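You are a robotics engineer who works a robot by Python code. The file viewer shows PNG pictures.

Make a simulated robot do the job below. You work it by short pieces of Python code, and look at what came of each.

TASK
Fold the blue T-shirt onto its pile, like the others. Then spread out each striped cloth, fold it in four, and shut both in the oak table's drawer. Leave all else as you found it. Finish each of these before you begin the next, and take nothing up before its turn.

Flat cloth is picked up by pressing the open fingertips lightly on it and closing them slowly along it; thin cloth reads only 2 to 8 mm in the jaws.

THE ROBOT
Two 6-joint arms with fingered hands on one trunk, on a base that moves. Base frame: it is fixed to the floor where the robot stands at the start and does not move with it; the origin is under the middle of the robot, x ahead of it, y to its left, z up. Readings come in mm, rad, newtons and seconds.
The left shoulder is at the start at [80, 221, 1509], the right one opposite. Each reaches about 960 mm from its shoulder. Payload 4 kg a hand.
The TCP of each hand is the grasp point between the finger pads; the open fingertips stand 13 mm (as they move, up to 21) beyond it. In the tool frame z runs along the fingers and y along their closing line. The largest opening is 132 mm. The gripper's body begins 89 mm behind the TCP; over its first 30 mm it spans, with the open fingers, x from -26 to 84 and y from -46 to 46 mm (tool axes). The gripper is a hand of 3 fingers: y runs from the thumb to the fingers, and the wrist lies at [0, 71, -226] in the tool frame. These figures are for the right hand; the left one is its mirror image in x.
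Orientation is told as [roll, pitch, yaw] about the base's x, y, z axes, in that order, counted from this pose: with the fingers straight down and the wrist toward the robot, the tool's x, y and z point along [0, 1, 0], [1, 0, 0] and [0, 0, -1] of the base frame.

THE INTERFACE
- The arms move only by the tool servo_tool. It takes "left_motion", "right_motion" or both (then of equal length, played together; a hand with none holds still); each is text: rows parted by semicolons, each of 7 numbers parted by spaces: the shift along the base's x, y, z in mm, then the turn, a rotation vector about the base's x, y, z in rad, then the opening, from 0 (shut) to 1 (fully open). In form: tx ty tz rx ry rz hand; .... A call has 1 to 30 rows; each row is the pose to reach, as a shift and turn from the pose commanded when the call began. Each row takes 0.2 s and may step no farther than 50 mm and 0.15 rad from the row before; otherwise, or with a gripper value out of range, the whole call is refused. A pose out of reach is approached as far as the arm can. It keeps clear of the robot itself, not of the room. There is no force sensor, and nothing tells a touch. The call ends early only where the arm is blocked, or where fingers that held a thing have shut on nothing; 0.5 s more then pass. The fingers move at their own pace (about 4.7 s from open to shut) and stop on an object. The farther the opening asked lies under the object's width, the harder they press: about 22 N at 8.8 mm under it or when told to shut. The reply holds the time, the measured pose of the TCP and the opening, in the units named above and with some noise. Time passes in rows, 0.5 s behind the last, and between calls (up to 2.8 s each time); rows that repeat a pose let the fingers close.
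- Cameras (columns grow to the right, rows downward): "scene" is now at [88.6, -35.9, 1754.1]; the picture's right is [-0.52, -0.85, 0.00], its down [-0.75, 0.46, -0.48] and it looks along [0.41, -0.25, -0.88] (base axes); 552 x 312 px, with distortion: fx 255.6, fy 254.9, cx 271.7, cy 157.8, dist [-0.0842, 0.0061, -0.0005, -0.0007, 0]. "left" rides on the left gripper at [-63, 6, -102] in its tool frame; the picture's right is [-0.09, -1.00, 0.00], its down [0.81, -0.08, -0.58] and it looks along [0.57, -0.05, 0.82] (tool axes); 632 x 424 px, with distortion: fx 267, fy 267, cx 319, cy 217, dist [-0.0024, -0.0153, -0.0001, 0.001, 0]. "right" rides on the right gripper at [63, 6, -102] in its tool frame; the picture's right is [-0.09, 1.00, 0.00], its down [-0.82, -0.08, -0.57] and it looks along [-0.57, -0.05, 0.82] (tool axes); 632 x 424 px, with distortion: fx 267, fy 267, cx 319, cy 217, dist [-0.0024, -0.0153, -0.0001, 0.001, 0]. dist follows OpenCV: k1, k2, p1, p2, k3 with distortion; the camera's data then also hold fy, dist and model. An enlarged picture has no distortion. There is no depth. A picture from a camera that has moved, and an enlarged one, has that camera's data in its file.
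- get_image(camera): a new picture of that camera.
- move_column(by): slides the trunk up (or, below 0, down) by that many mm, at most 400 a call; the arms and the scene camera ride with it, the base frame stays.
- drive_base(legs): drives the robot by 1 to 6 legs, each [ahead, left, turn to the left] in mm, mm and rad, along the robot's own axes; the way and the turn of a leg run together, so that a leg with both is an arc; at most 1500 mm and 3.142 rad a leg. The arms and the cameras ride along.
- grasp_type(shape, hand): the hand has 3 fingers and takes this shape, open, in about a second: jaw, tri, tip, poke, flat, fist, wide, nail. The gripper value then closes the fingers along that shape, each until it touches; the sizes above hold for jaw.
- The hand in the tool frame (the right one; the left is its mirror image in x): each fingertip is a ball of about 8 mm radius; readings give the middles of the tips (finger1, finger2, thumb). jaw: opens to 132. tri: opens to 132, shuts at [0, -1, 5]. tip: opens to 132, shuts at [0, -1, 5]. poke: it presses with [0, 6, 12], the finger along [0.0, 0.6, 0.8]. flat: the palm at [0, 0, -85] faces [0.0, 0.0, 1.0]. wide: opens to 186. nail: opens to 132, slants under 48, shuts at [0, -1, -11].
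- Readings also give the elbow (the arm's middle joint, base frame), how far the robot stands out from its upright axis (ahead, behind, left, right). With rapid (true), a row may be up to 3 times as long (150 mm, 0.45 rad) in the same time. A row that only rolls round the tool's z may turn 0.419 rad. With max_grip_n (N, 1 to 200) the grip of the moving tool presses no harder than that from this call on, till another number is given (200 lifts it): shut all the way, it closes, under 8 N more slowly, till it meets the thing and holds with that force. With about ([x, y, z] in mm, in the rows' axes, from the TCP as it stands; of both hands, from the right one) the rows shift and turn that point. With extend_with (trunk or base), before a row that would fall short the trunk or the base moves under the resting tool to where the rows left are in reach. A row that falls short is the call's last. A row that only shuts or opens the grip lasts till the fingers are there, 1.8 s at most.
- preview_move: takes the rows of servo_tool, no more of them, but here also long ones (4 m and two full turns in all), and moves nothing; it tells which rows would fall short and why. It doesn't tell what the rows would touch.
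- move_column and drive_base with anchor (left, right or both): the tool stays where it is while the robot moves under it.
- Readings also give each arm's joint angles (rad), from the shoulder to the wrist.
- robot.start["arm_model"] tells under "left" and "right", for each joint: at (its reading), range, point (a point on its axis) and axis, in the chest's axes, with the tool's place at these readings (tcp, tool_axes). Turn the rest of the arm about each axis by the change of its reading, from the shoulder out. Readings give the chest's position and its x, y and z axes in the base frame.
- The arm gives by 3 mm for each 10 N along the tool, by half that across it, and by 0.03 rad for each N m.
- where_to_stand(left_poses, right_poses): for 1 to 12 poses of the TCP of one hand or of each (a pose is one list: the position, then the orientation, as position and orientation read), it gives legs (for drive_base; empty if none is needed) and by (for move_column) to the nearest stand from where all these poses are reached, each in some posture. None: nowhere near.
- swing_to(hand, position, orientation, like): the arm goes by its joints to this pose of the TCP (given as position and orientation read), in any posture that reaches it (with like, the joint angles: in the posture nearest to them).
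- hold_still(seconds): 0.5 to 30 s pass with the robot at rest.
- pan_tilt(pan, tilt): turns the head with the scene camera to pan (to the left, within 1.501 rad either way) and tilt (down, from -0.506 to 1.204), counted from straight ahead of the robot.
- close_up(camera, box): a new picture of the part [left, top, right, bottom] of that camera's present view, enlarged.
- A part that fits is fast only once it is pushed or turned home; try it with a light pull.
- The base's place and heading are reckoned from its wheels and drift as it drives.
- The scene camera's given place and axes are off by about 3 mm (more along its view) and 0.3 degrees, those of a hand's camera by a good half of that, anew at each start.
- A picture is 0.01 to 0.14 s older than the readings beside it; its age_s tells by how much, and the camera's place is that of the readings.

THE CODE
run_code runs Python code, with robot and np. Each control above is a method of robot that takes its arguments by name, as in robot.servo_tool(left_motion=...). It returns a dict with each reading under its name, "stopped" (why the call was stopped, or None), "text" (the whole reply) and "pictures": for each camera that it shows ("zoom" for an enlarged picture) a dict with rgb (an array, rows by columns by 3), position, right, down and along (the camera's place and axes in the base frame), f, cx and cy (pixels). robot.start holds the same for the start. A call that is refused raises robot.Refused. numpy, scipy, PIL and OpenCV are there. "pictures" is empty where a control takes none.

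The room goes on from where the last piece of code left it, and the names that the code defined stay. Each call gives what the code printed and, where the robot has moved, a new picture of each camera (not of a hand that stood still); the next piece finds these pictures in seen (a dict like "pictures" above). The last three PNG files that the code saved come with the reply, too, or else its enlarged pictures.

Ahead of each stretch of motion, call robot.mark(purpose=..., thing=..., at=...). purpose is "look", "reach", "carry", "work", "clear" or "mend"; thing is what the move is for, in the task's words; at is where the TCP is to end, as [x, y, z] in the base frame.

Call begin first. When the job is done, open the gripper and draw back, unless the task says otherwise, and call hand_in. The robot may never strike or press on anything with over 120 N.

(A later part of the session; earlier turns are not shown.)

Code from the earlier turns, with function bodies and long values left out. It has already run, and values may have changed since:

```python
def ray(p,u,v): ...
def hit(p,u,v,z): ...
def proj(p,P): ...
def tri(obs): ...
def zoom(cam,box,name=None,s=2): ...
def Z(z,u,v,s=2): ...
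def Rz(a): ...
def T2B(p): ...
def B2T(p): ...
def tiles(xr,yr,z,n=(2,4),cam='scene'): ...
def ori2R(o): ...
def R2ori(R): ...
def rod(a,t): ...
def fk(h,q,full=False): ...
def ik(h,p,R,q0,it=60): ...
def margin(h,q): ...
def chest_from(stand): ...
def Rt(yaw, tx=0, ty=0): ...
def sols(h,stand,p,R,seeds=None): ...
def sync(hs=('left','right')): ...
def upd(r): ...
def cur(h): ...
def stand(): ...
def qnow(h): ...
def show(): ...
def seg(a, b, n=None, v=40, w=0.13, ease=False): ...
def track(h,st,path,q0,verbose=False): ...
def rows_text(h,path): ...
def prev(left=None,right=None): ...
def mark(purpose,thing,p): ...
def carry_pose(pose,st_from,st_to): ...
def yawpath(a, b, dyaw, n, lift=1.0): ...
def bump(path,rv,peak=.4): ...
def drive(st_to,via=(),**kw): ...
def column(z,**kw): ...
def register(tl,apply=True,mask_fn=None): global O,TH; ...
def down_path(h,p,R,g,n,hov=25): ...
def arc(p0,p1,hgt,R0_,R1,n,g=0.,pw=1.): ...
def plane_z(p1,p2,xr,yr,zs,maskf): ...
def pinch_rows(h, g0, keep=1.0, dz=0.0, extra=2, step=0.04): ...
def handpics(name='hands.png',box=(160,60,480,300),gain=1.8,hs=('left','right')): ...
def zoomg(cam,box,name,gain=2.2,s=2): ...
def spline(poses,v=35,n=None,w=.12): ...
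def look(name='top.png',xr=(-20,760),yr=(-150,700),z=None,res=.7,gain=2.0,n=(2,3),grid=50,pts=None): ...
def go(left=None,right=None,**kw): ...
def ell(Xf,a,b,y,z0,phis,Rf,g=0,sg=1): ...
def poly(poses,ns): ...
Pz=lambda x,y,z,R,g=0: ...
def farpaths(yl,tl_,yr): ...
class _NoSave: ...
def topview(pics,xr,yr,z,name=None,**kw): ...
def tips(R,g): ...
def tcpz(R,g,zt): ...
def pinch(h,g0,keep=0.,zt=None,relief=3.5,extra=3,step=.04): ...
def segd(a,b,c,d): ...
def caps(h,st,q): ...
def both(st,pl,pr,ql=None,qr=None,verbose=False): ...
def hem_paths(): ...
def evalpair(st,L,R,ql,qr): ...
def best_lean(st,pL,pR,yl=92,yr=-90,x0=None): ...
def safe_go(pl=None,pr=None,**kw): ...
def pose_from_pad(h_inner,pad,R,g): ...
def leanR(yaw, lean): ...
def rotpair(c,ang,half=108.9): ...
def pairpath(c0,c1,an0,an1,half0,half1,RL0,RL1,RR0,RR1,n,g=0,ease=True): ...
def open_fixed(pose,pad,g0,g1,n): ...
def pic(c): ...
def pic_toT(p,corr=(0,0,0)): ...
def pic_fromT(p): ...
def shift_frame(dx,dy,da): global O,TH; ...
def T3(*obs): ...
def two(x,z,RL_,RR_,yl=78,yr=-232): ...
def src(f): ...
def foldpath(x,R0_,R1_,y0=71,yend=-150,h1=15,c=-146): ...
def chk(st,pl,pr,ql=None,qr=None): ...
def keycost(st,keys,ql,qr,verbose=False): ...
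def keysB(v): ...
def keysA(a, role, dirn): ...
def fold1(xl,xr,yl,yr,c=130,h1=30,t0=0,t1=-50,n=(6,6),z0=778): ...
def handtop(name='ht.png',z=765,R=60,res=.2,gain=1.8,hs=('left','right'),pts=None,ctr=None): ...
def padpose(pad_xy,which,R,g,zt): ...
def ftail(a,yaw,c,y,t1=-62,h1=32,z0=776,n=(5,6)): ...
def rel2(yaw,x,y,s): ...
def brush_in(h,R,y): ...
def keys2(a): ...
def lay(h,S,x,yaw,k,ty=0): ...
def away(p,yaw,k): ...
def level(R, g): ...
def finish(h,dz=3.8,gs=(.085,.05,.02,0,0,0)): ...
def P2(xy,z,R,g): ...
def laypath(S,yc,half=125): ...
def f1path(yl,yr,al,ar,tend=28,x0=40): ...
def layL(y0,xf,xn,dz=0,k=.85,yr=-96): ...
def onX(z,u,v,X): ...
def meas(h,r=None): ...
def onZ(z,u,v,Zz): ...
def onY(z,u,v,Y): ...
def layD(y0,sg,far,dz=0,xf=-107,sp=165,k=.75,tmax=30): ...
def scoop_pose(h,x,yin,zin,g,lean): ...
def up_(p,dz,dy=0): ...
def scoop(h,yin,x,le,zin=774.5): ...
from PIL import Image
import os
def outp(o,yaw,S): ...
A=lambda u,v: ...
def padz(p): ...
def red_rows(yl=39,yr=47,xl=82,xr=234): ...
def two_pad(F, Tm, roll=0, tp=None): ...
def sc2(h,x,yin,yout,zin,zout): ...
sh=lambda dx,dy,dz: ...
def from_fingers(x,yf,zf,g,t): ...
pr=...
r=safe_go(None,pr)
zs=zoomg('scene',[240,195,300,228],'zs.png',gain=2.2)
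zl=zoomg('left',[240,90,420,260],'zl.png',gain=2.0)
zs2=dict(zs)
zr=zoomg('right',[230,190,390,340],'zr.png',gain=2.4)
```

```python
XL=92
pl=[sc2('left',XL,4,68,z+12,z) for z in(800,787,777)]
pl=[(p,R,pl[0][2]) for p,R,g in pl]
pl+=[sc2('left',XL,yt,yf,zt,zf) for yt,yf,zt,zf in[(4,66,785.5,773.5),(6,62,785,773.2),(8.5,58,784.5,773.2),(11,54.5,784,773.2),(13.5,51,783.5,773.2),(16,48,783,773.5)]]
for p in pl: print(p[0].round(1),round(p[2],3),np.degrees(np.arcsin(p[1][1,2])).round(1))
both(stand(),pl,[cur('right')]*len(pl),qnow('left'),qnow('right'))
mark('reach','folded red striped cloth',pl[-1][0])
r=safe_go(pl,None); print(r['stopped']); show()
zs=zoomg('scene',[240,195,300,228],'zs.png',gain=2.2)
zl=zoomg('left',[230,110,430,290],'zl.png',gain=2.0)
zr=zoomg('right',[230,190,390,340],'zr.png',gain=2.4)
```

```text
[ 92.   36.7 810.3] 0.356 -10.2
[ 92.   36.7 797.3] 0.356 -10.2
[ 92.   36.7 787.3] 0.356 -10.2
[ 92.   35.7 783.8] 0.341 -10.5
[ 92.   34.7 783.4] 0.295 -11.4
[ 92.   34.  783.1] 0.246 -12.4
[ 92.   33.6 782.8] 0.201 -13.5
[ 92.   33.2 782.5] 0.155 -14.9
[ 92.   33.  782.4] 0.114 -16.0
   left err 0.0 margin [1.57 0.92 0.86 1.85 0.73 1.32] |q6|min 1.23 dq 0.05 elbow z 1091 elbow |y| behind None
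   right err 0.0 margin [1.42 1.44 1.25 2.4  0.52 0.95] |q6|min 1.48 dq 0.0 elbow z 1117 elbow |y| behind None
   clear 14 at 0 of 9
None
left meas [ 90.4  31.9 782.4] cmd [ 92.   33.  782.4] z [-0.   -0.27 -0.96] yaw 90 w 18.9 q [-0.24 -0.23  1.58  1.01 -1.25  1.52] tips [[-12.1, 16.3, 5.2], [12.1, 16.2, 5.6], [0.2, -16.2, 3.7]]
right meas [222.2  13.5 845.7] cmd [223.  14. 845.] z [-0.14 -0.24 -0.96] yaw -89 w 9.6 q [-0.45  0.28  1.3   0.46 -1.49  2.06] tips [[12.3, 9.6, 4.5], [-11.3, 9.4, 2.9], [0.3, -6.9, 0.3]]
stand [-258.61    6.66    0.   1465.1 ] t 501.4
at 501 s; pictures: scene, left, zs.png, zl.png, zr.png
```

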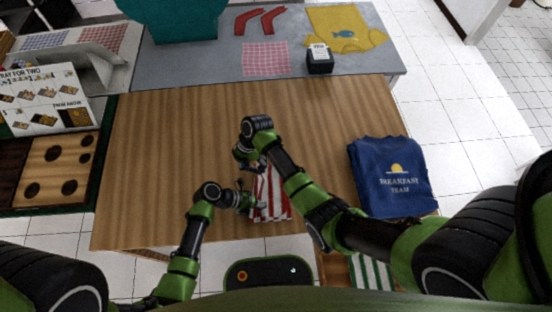

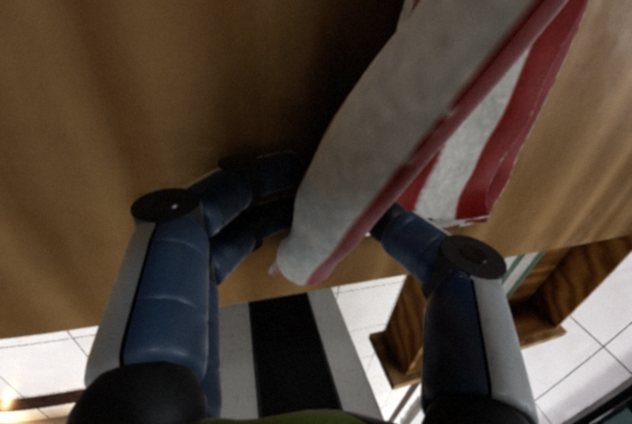

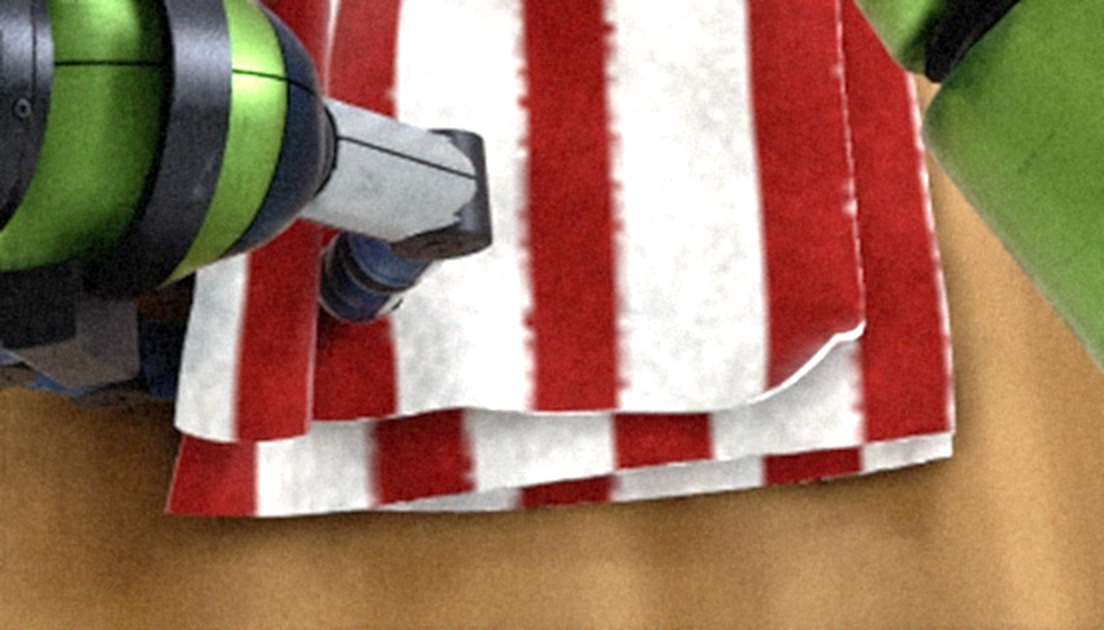

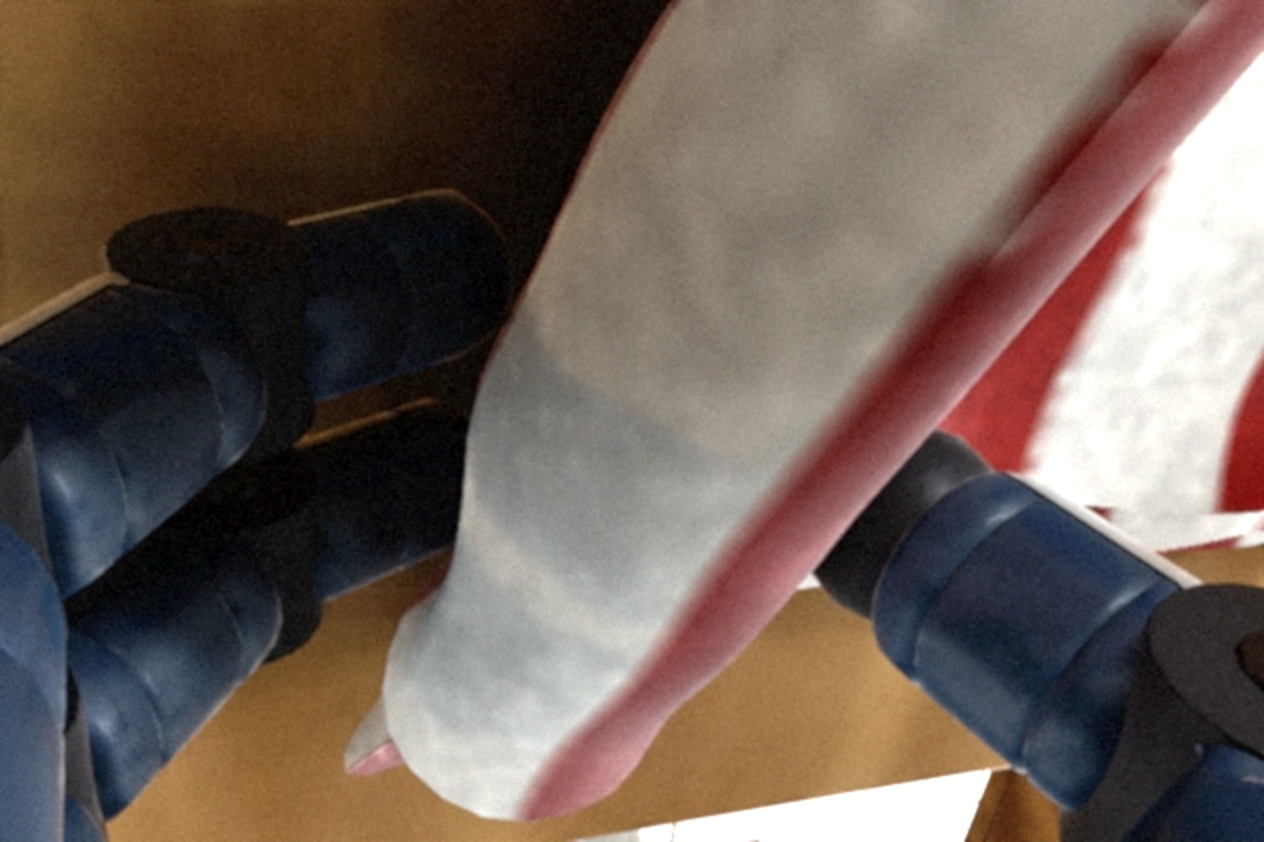

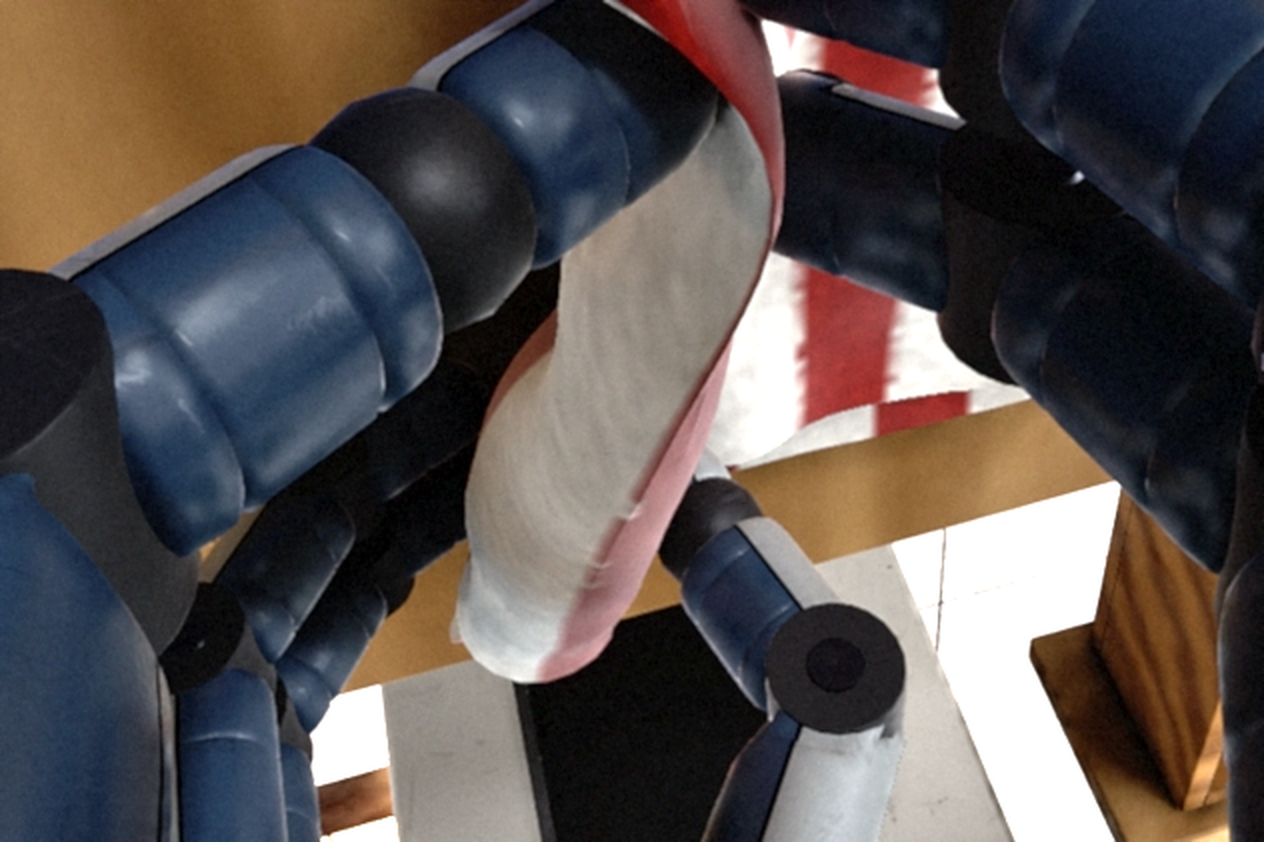

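```python
pl=[Pz(XL,y,z,Rt(90,-16),g) for y,z,g in[(32,782.8,.075),(31,783.5,0),(30.5,784,0),(30.5,784,0)]]
r=safe_go(pl,None,max_grip_n=18); print(r['stopped']); show()
zs=zoomg('scene',[240,195,300,228],'zs.png',gain=2.2)
zl=zoomg('left',[230,110,430,290],'zl.png',gain=2.0)
```

```text
None
left meas [ 90.8  29.7 784.3] cmd [ 92.   30.5 784. ] z [ 0.   -0.27 -0.96] yaw 90 w 11.5 q [-0.25 -0.23  1.59  1.01 -1.25  1.53] tips [[-11.8, 8.7, 3.4], [11.6, 7.5, 2.7], [-0.4, -7.3, -0.4]]
right meas [222.2  13.4 845.7] cmd [223.  14. 845.] z [-0.14 -0.24 -0.96] yaw -89 w 9.6 q [-0.45  0.28  1.3   0.46 -1.49  2.06] tips [[12.3, 9.6, 4.5], [-11.3, 9.4, 2.9], [0.3, -6.9, 0.3]]
stand [-258.61    6.66    0.   1465.1 ] t 502.5
at 503 s; pictures: scene, left, zs.png, zl.png
```

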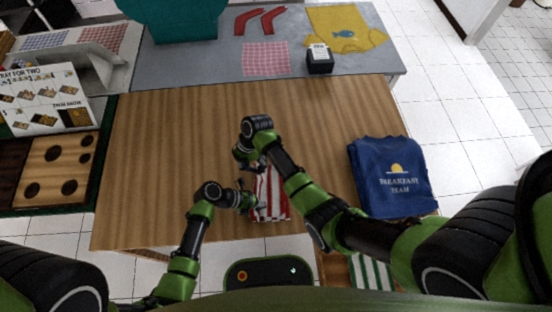

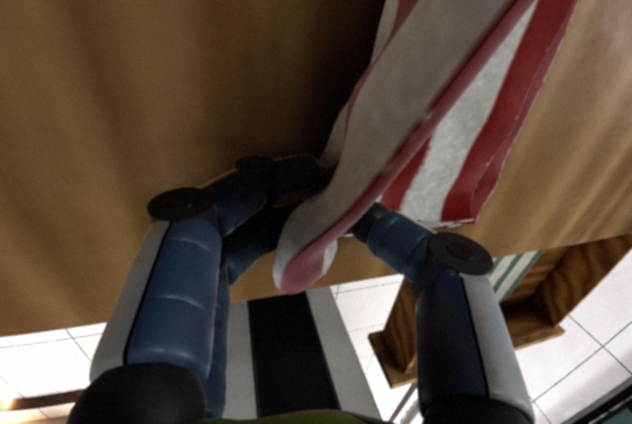

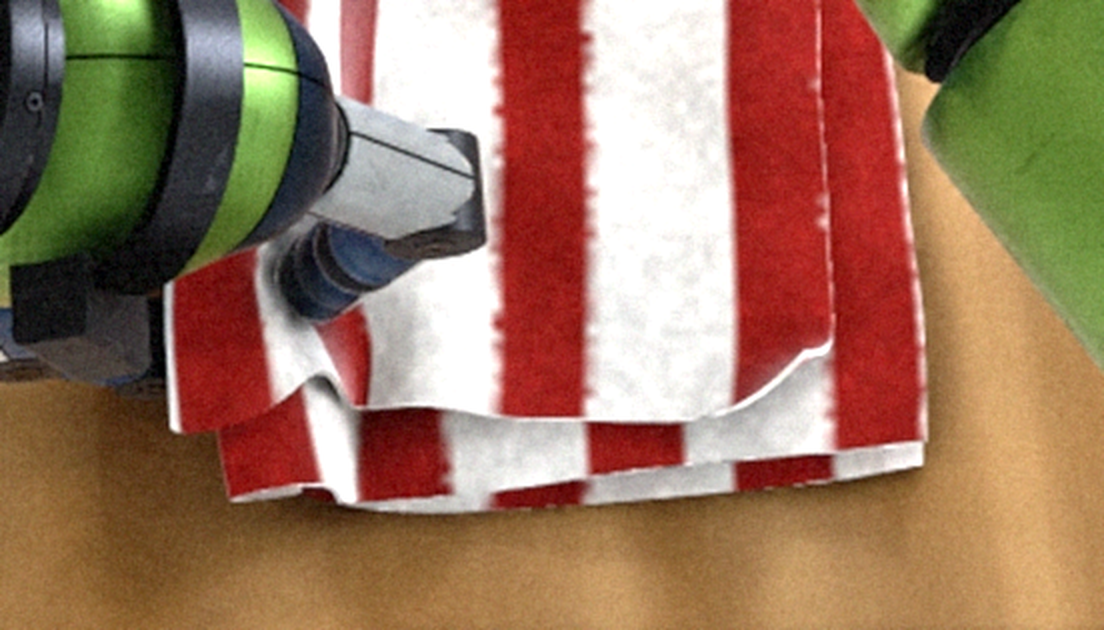

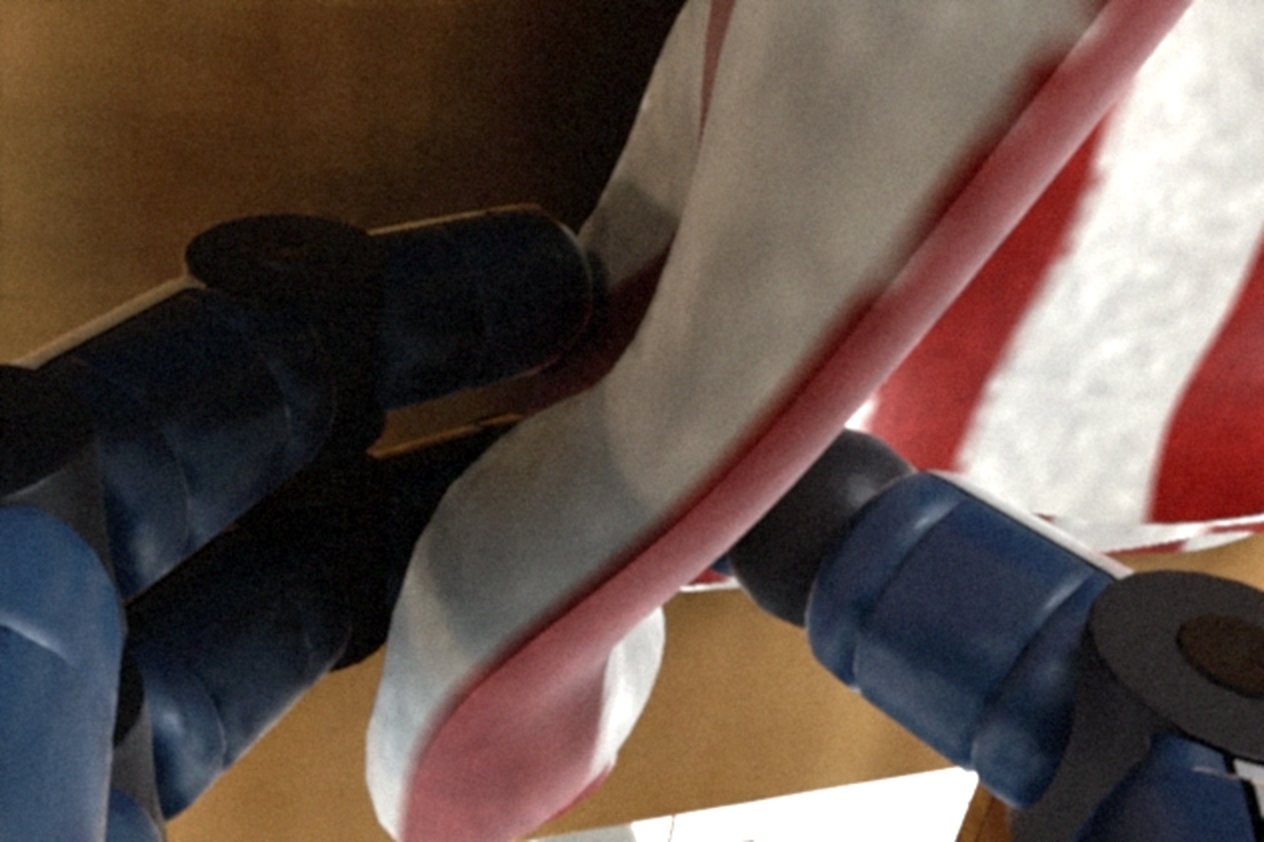

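```python
KL=[cur('left'),Pz(89,20,812,Rt(91,-14,4)),Pz(87,6,850,Rt(93,-12,8)),Pz(86,-6,900,Rt(94,-9,9)),Pz(86,-10,957,Rt(94,-5,9))]
KR=[cur('right'),Pz(226,12,853,Rt(-90,-14,6)),Pz(227,4,880,Rt(-90,-12,4)),Pz(227,-6,928,Rt(-90,-9,3)),Pz(227,-10,985,Rt(-90,-5,3))]
pl=poly(KL,[3,3,3,3]); pr=poly(KR,[3,3,3,3])
print([round(np.linalg.norm(a[0]-b[0]),1) for a,b in zip(pl,pr)])
both(stand(),pl,pr,qnow('left'),qnow('right'))
```

```text
[np.float64(144.3), np.float64(143.6), np.float64(143.2), np.float64(143.1), np.float64(143.1), np.float64(143.2), np.float64(143.4), np.float64(143.6), np.float64(143.8), np.float64(143.8), np.float64(143.8), np.float64(143.8)]
   left err 0.0 margin [1.4  0.94 0.53 1.87 0.42 0.69] |q6|min 1.27 dq 0.08 elbow z 1088 elbow |y| behind None
   right err 0.0 margin [1.42 1.36 0.79 2.26 0.24 0.87] |q6|min 1.48 dq 0.06 elbow z 1106 elbow |y| behind None
   clear 2 at 11 of 12
at 503 s; pictures: none, as the robot has not moved
```

```python
mark('carry','folded red striped cloth',KR[-1][0])
r=safe_go(pl,pr,max_grip_n=18); print(r['stopped']); show()
zs=zoomg('scene',[225,130,325,230],'zs.png',gain=2.2)
handpics(box=(160,20,480,330),gain=2.0)
```

```text
None
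left meas [ 84.3 -11.2 957.4] cmd [ 86. -10. 957.] z [-0.16 -0.09 -0.98] yaw 94 w 9.6 q [-0.47 -0.11  2.04  0.72 -1.59  2.31] tips [[-11.8, 8.7, 3.4], [11.6, 7.5, 2.7], [0.1, -6.7, 1.2]]
right meas [225.8 -10.5 985.8] cmd [227. -10. 985.] z [-0.05 -0.09 -0.99] yaw -90 w 9.6 q [-0.35  0.22  1.79  0.6  -1.77  2.13] tips [[12.3, 9.6, 4.5], [-11.3, 9.4, 2.9], [0.3, -6.9, 0.3]]
stand [-258.59    6.35    0.   1465.1 ] t 505.7
at 506 s; pictures: scene, right, left, zs.png, hands.png
```

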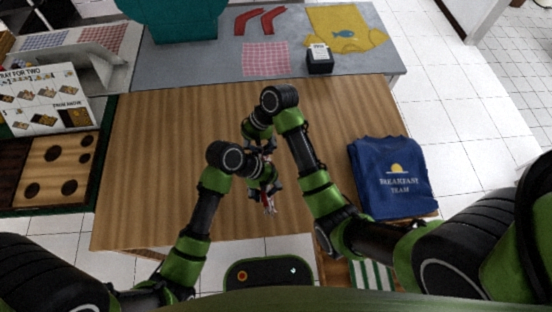

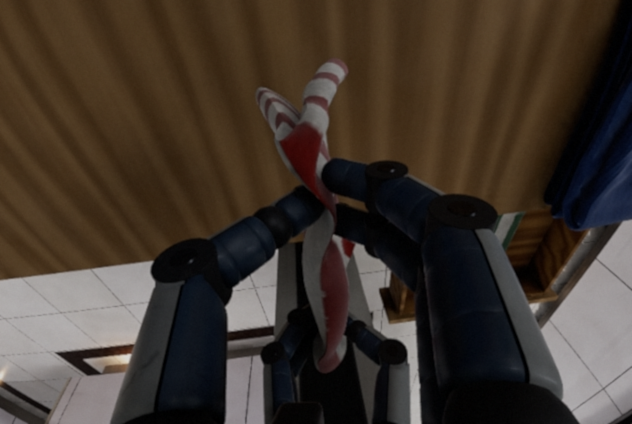

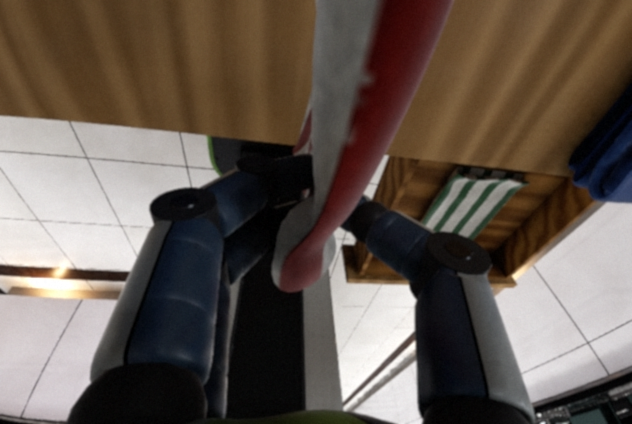

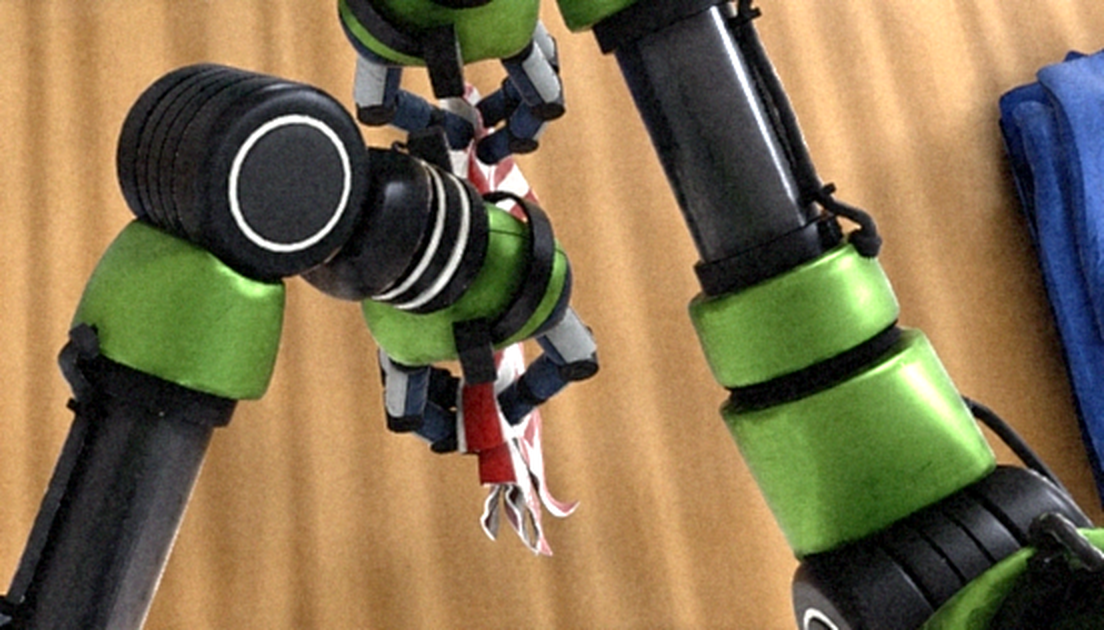

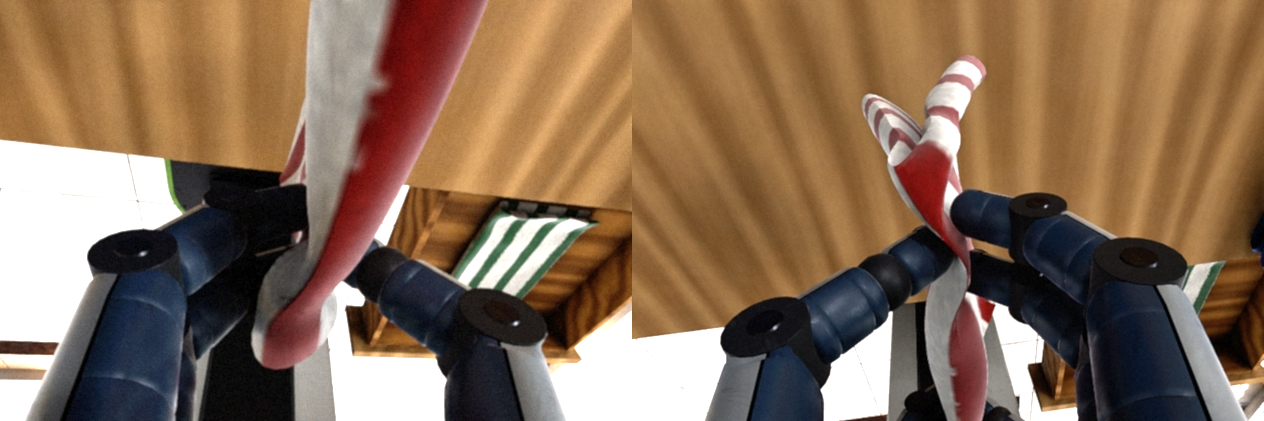

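```python
PRO=[(-272,835,6,3),(-270,812,15,8),(-274,801,22,13),(-286,796,25,15),(-303,794,25,17),(-322,793,25,20),(-341,792,25,24),(-359,789,26,27),(-376,782,27,31),(-392,770,28,36),(-409,753,29,42),(-426,735,30,48),(-442,716,30,54),(-455,700,30,59),(-462,690,30,62)]
def layR(k=.8,xf=-112,tyl=8,tyr=3,yawl=94):
    pr=[Pz(xf,y,z,Rt(-90,t,tyr)) for y,z,t,f in PRO]
    pl=[Pz(xf-141,y+28*np.sin(np.radians(f)),z-28*np.cos(np.radians(f)),Rt(yawl,t*k,tyl)) for y,z,t,f in PRO]
    return pl,pr
s=stand()
for sy,cz in((-378,1380),(-378,1360),(-360,1380)):
  for k in (.8,.65):
    st=(-604,sy,0,cz); d=np.array([st[0]-s[0],st[1]-s[1],cz-s[3]])
    pl,pr=layR(k)
    L0=(cur('left')[0]+d,cur('left')[1],0); R0=(cur('right')[0]+d,cur('right')[1],0)
    print(sy,cz,k)
    both(st,seg(L0,pl[0],5)+pl,seg(R0,pr[0],5)+pr,qnow('left'),qnow('right'))
```

```text
-378 1380 0.8
   left err 0.0 margin [1.07 0.96 0.54 2.15 0.33 0.6 ] |q6|min 1.23 dq 0.13 elbow z 1003 elbow |y| behind None
   right err 0.0 margin [1.37 1.29 0.84 1.64 0.31 0.87] |q6|min 1.26 dq 0.18 elbow z 1015 elbow |y| behind None
   clear 2 at 0 of 20
-378 1380 0.65
   left err 0.0 margin [1.1  0.95 0.54 2.15 0.33 0.65] |q6|min 1.2 dq 0.11 elbow z 1003 elbow |y| behind None
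   right err 0.0 margin [1.37 1.29 0.84 1.64 0.31 0.87] |q6|min 1.26 dq 0.18 elbow z 1015 elbow |y| behind None
   clear 3 at 0 of 20
-378 1360 0.8
   left err 0.0 margin [1.07 0.96 0.53 2.15 0.28 0.58] |q6|min 1.29 dq 0.13 elbow z 983 elbow |y| behind None
   right err 0.0 margin [1.37 1.28 0.84 1.64 0.31 0.86] |q6|min 1.29 dq 0.18 elbow z 994 elbow |y| behind None
   clear 2 at 0 of 20
-378 1360 0.65
   left err 0.0 margin [1.1  0.96 0.53 2.15 0.28 0.62] |q6|min 1.26 dq 0.11 elbow z 983 elbow |y| behind None
   right err 0.0 margin [1.37 1.28 0.84 1.64 0.31 0.86] |q6|min 1.29 dq 0.18 elbow z 994 elbow |y| behind None
   clear 3 at 0 of 20
-360 1380 0.8
   left err 0.0 margin [1.04 0.97 0.54 2.16 0.36 0.57] |q6|min 1.21 dq 0.13 elbow z 1003 elbow |y| behind None
   right err 0.0 margin [1.4  1.29 0.84 1.65 0.31 0.88] |q6|min 1.3 dq 0.18 elbow z 1014 elbow |y| behind None
   clear 2 at 0 of 20
-360 1380 0.65
   left err 0.0 margin [1.07 0.96 0.54 2.15 0.36 0.62] |q6|min 1.18 dq 0.1 elbow z 1003 elbow |y| behind None
   right err 0.0 margin [1.4  1.29 0.84 1.65 0.31 0.88] |q6|min 1.3 dq 0.18 elbow z 1014 elbow |y| behind None
   clear 3 at 0 of 20
at 506 s; pictures: none, as the robot has not moved
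```

```python
mark('carry','folded red striped cloth',(-118,-392,985))
r=drive((-603,-376,0)); print(r['stopped']); show()
zl=zoomg('left',[60,60,300,260],'zl.png',gain=3.0)
zr=zoomg('right',[40,60,600,330],'zr.png',gain=3.0)
ims=[]
pS=tiles((-420,60),(-650,-120),714,(2,2))
for nm,P in (('scene',pS),('left',[pic('left')]),('right',[pic('right')])):
    topview(P,(-420,60),(-650,-120),714,'_t.png',res=1.0,grid=50,gain=2.5)
    ims.append(np.array(Image.open('_t.png').convert('RGB')))
os.remove('_t.png'); Image.fromarray(np.hstack(ims)).save('d714.png')
```

```text
legs [[-345.329, -381.516, -0.005]]
None
left meas [-257.7 -389.8  957.6] cmd [-257.7 -389.8  957.6] z [-0.15 -0.08 -0.98] yaw 94 w 9.6 q [-0.47 -0.11  2.05  0.72 -1.58  2.31] tips [[-11.8, 8.7, 3.4], [11.6, 7.5, 2.7], [0.1, -6.7, 1.2]]
right meas [-116.4 -390.4  985.5] cmd [-116.4 -390.4  985.5] z [-0.05 -0.09 -0.99] yaw -90 w 9.6 q [-0.35  0.21  1.79  0.6  -1.77  2.13] tips [[12.3, 9.6, 4.5], [-11.3, 9.4, 2.9], [0.3, -6.9, 0.3]]
stand [-600.96 -371.36    0.   1465.1 ] t 509.6
at 510 s; pictures: scene, right, left, zl.png, zr.png, d714.png
```

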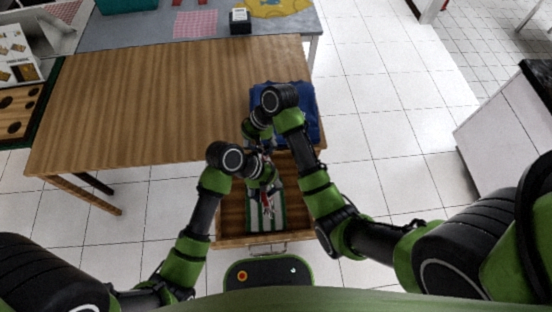

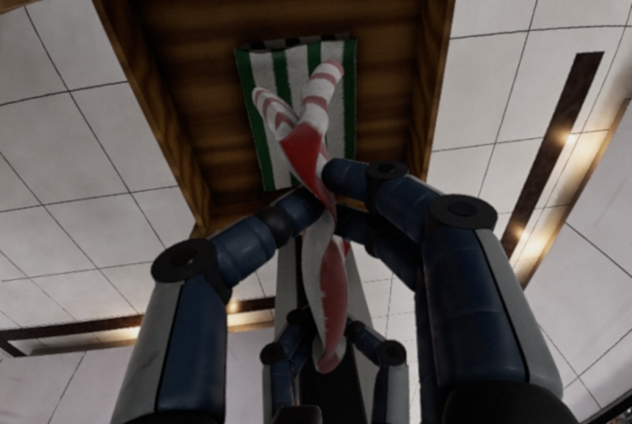

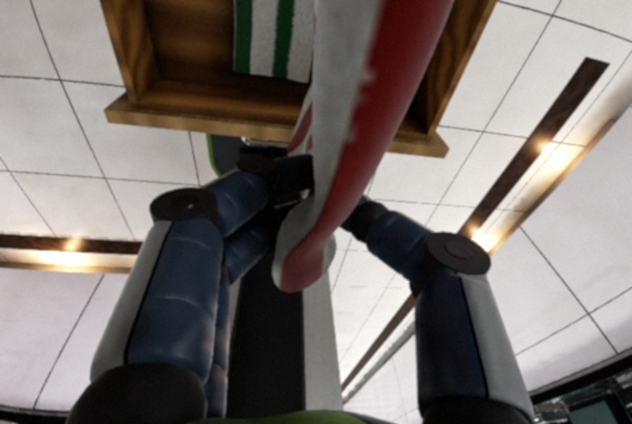

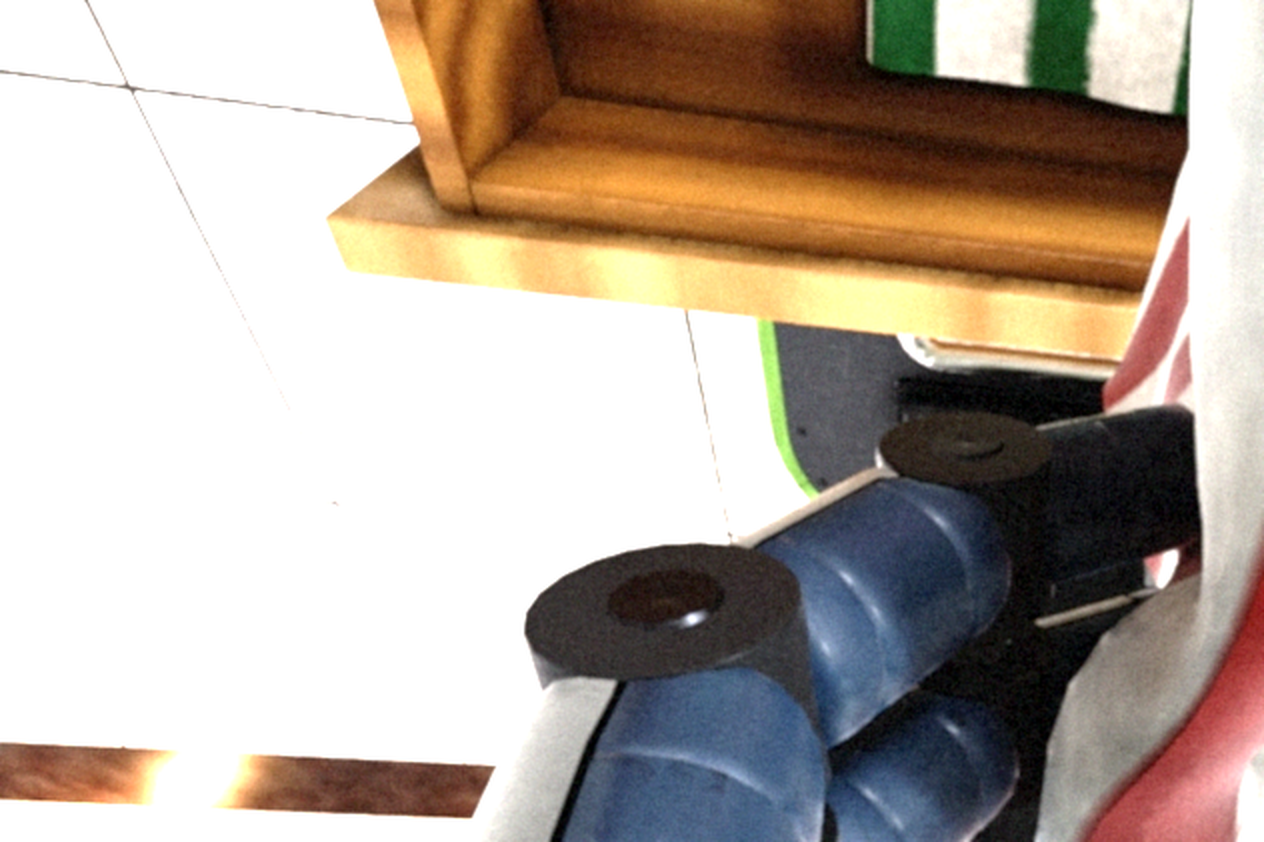

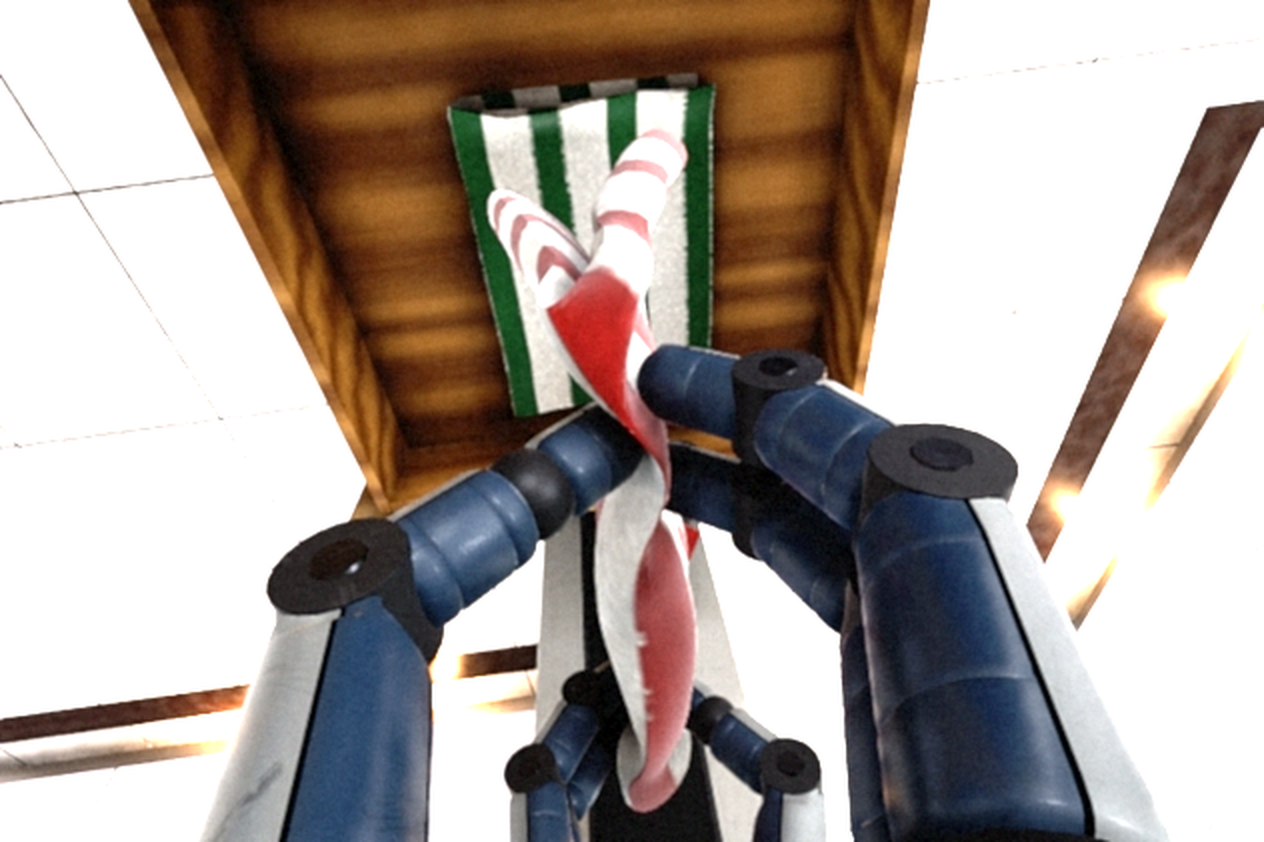

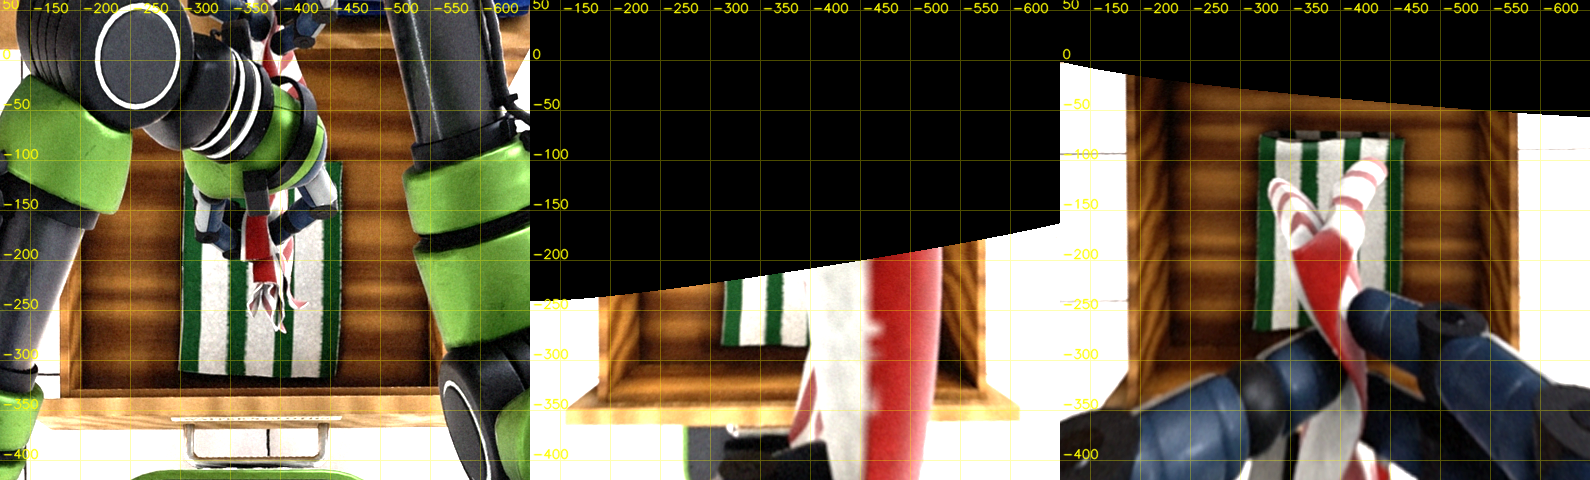

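```python
print('wall corner',onZ(zl,470,181,714),'floor corner',onZ(zl,560,95,637.5))
print('green far spine',onZ(zr,449,107,664.5),'far corner',onZ(zr,714,85,659.4),'near spine',onZ(zl,868,63,655),onZ(zr,514,416,655))
print('right wall',onZ(zr,912,0,714),onZ(zr,857,380,714),'left wall',onZ(zr,146,0,714),onZ(zr,390,505,714))
for nm,u,v in(('lead tube',672,135),('trail tube',495,195)):
    print(nm,onZ(zr,u,v,835))
```

```text
wall corner [-332.4 -198.3  714. ] floor corner [-333.3 -196.   637.5]
green far spine [ -78.1 -311.8  664.5] far corner [ -83.1 -475.1  659.4] near spine [-303.1 -301.3  655. ] [-304.3 -301.6  655. ]
right wall [ -51.6 -567.6  714. ] [-275.8 -572.7  714. ] left wall [ -18.8 -193.6  714. ] [-336.8 -197.6  714. ]
lead tube [ -82.2 -422.2  835. ]
trail tube [ -95.6 -351.4  835. ]
at 510 s; pictures: none, as the robot has not moved
```

```python
PRO=[(-284,835,8,3),(-280,813,16,8),(-281,802,22,13),(-290,796,25,15),(-304,794,25,17),(-321,793,25,20),(-339,792,25,24),(-356,789,26,27),(-372,782,27,31),(-388,770,28,36),(-405,753,29,42),(-422,735,30,48),(-438,716,30,54),(-451,700,30,59),(-458,690,30,62)]
pl,pr=layR(.75,xf=-113)
mark('carry','folded red striped cloth into the drawer',pr[-1][0])
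r=column(1380); print(r['stopped'])
def arc(c,p): return spline([c,(np.array([p[0][0],(c[0][1]+2*p[0][1])/3,(c[0][2]*.55+p[0][2]*.45)]),seg(c,p,2)[0][1],0),p],n=6)
aL=arc(cur('left'),pl[0]); aR=arc(cur('right'),pr[0])
print([round(np.linalg.norm(a[0]-b[0]),1) for a,b in zip(aL,aR)])
r=safe_go(aL+pl[1:8],aR+pr[1:8],max_grip_n=18); print(r['stopped']); show()
zr=zoomg('right',[200,20,420,200],'zr.png',gain=3.5)
zs=zoomg('scene',[210,150,320,245],'zs.png',gain=2.6)
handpics(box=(100,0,500,330),gain=3.0)
```

```text
None
[np.float64(143.9), np.float64(143.8), np.float64(143.7), np.float64(143.7), np.float64(143.7), np.float64(143.8)]
None
left meas [-254.1 -343.7  763.1] cmd [-254.  -343.3  764.1] z [-0.14  0.33 -0.93] yaw 93 w 9.6 q [-0.6  -0.07  1.73  0.34 -1.52  2.29] tips [[-11.8, 8.7, 3.4], [11.6, 7.5, 2.7], [0.1, -6.7, 1.2]]
right meas [-113.3 -356.5  789. ] cmd [-113. -356.  789.] z [-0.05  0.43 -0.9 ] yaw -91 w 9.6 q [-0.17  0.12  1.41  1.15 -1.43  1.65] tips [[12.3, 9.6, 4.5], [-12.2, 8.2, 3.5], [0.3, -6.9, 0.3]]
stand [-600.36 -370.7     0.   1379.9 ] t 515.4
at 515 s; pictures: scene, right, left, zr.png, zs.png, hands.png
```

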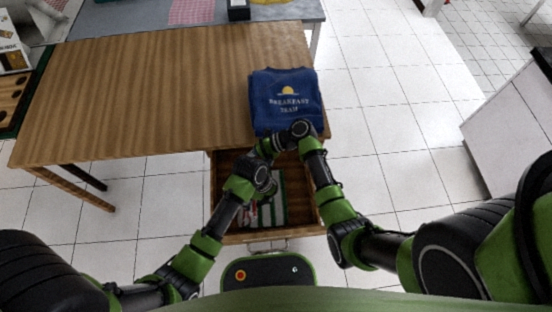

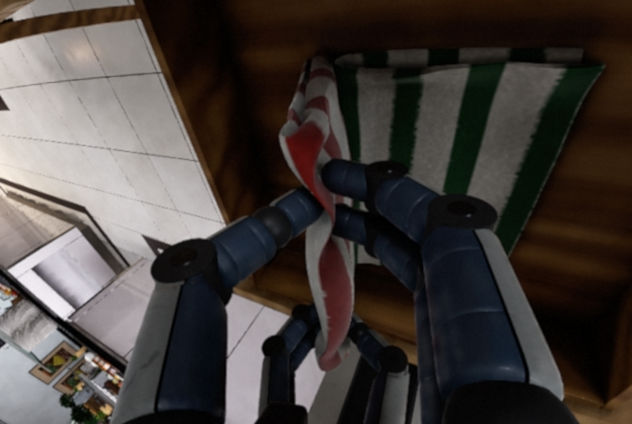

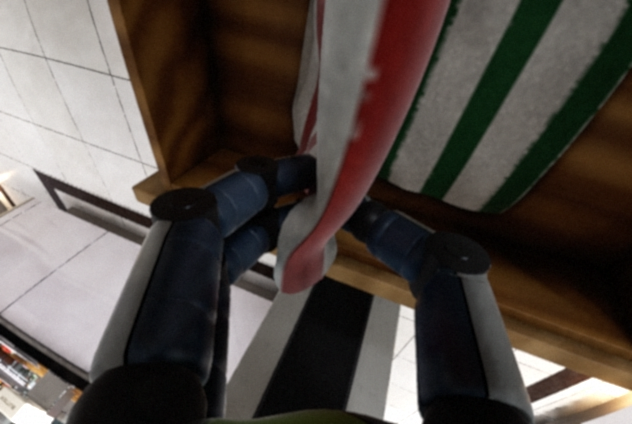

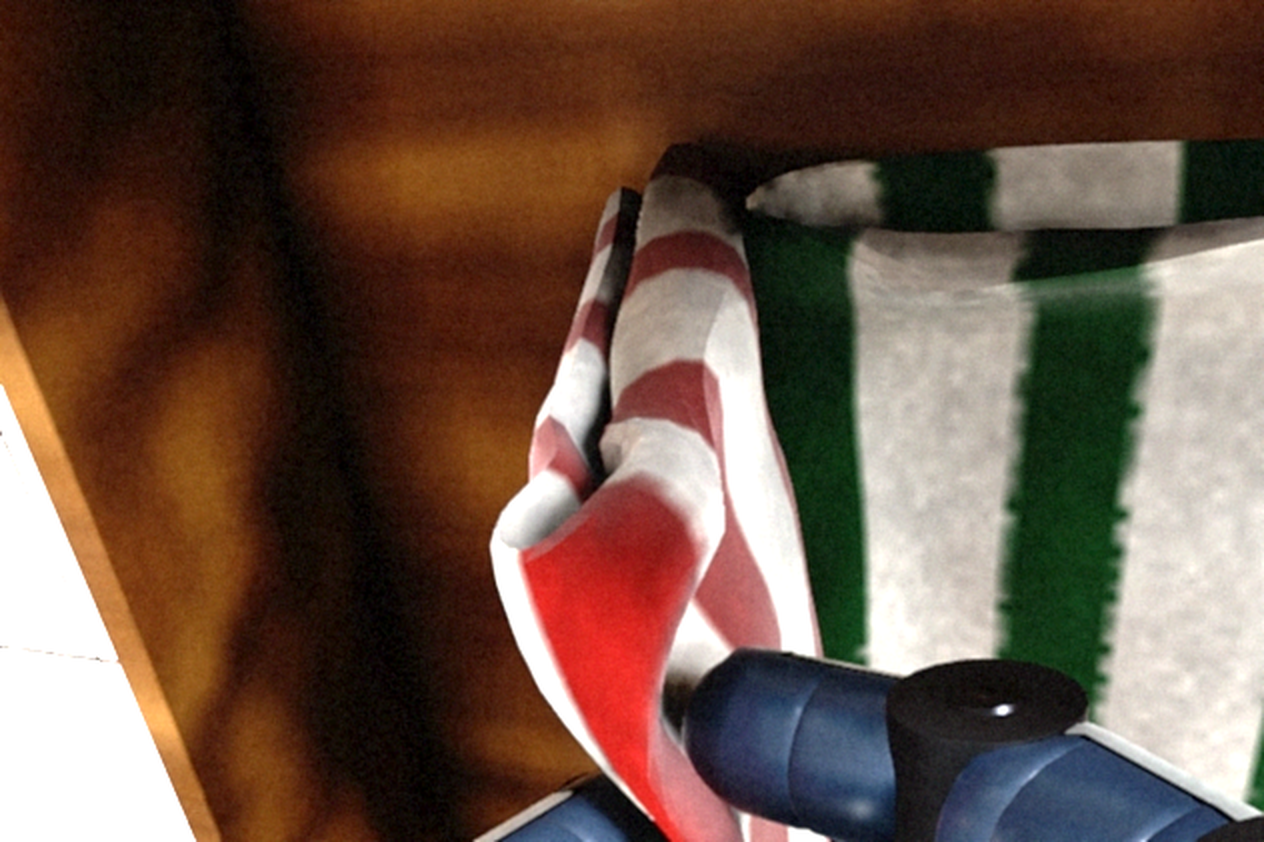

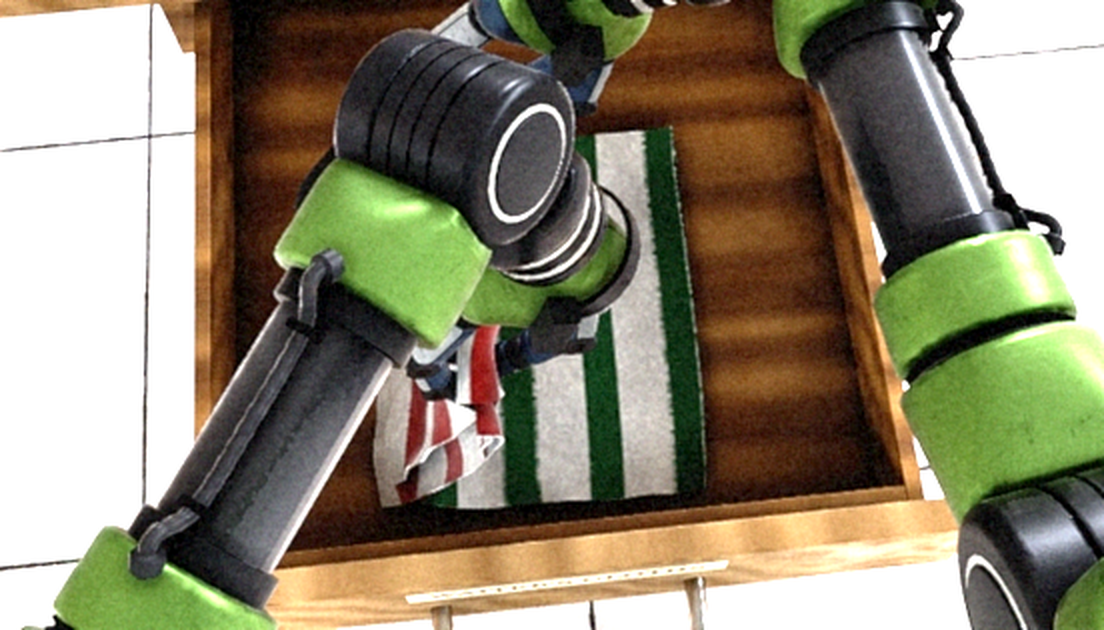

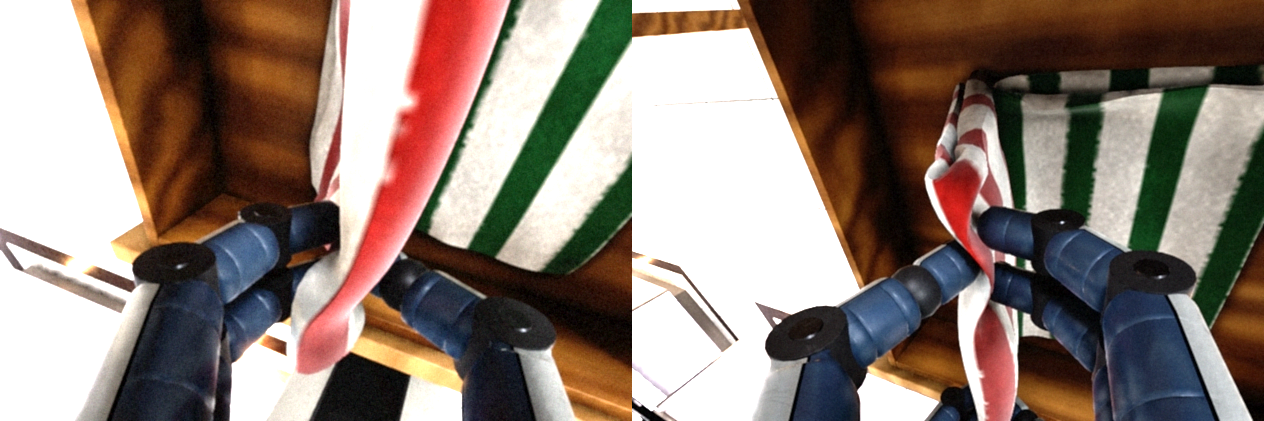

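```python
zs=zoomg('scene',[238,205,274,232],'zs.png',gain=3.2)
zr=zoomg('right',[290,180,420,290],'zr.png',gain=4)
```

```text
at 515 s; pictures: zs.png, zr.png
```

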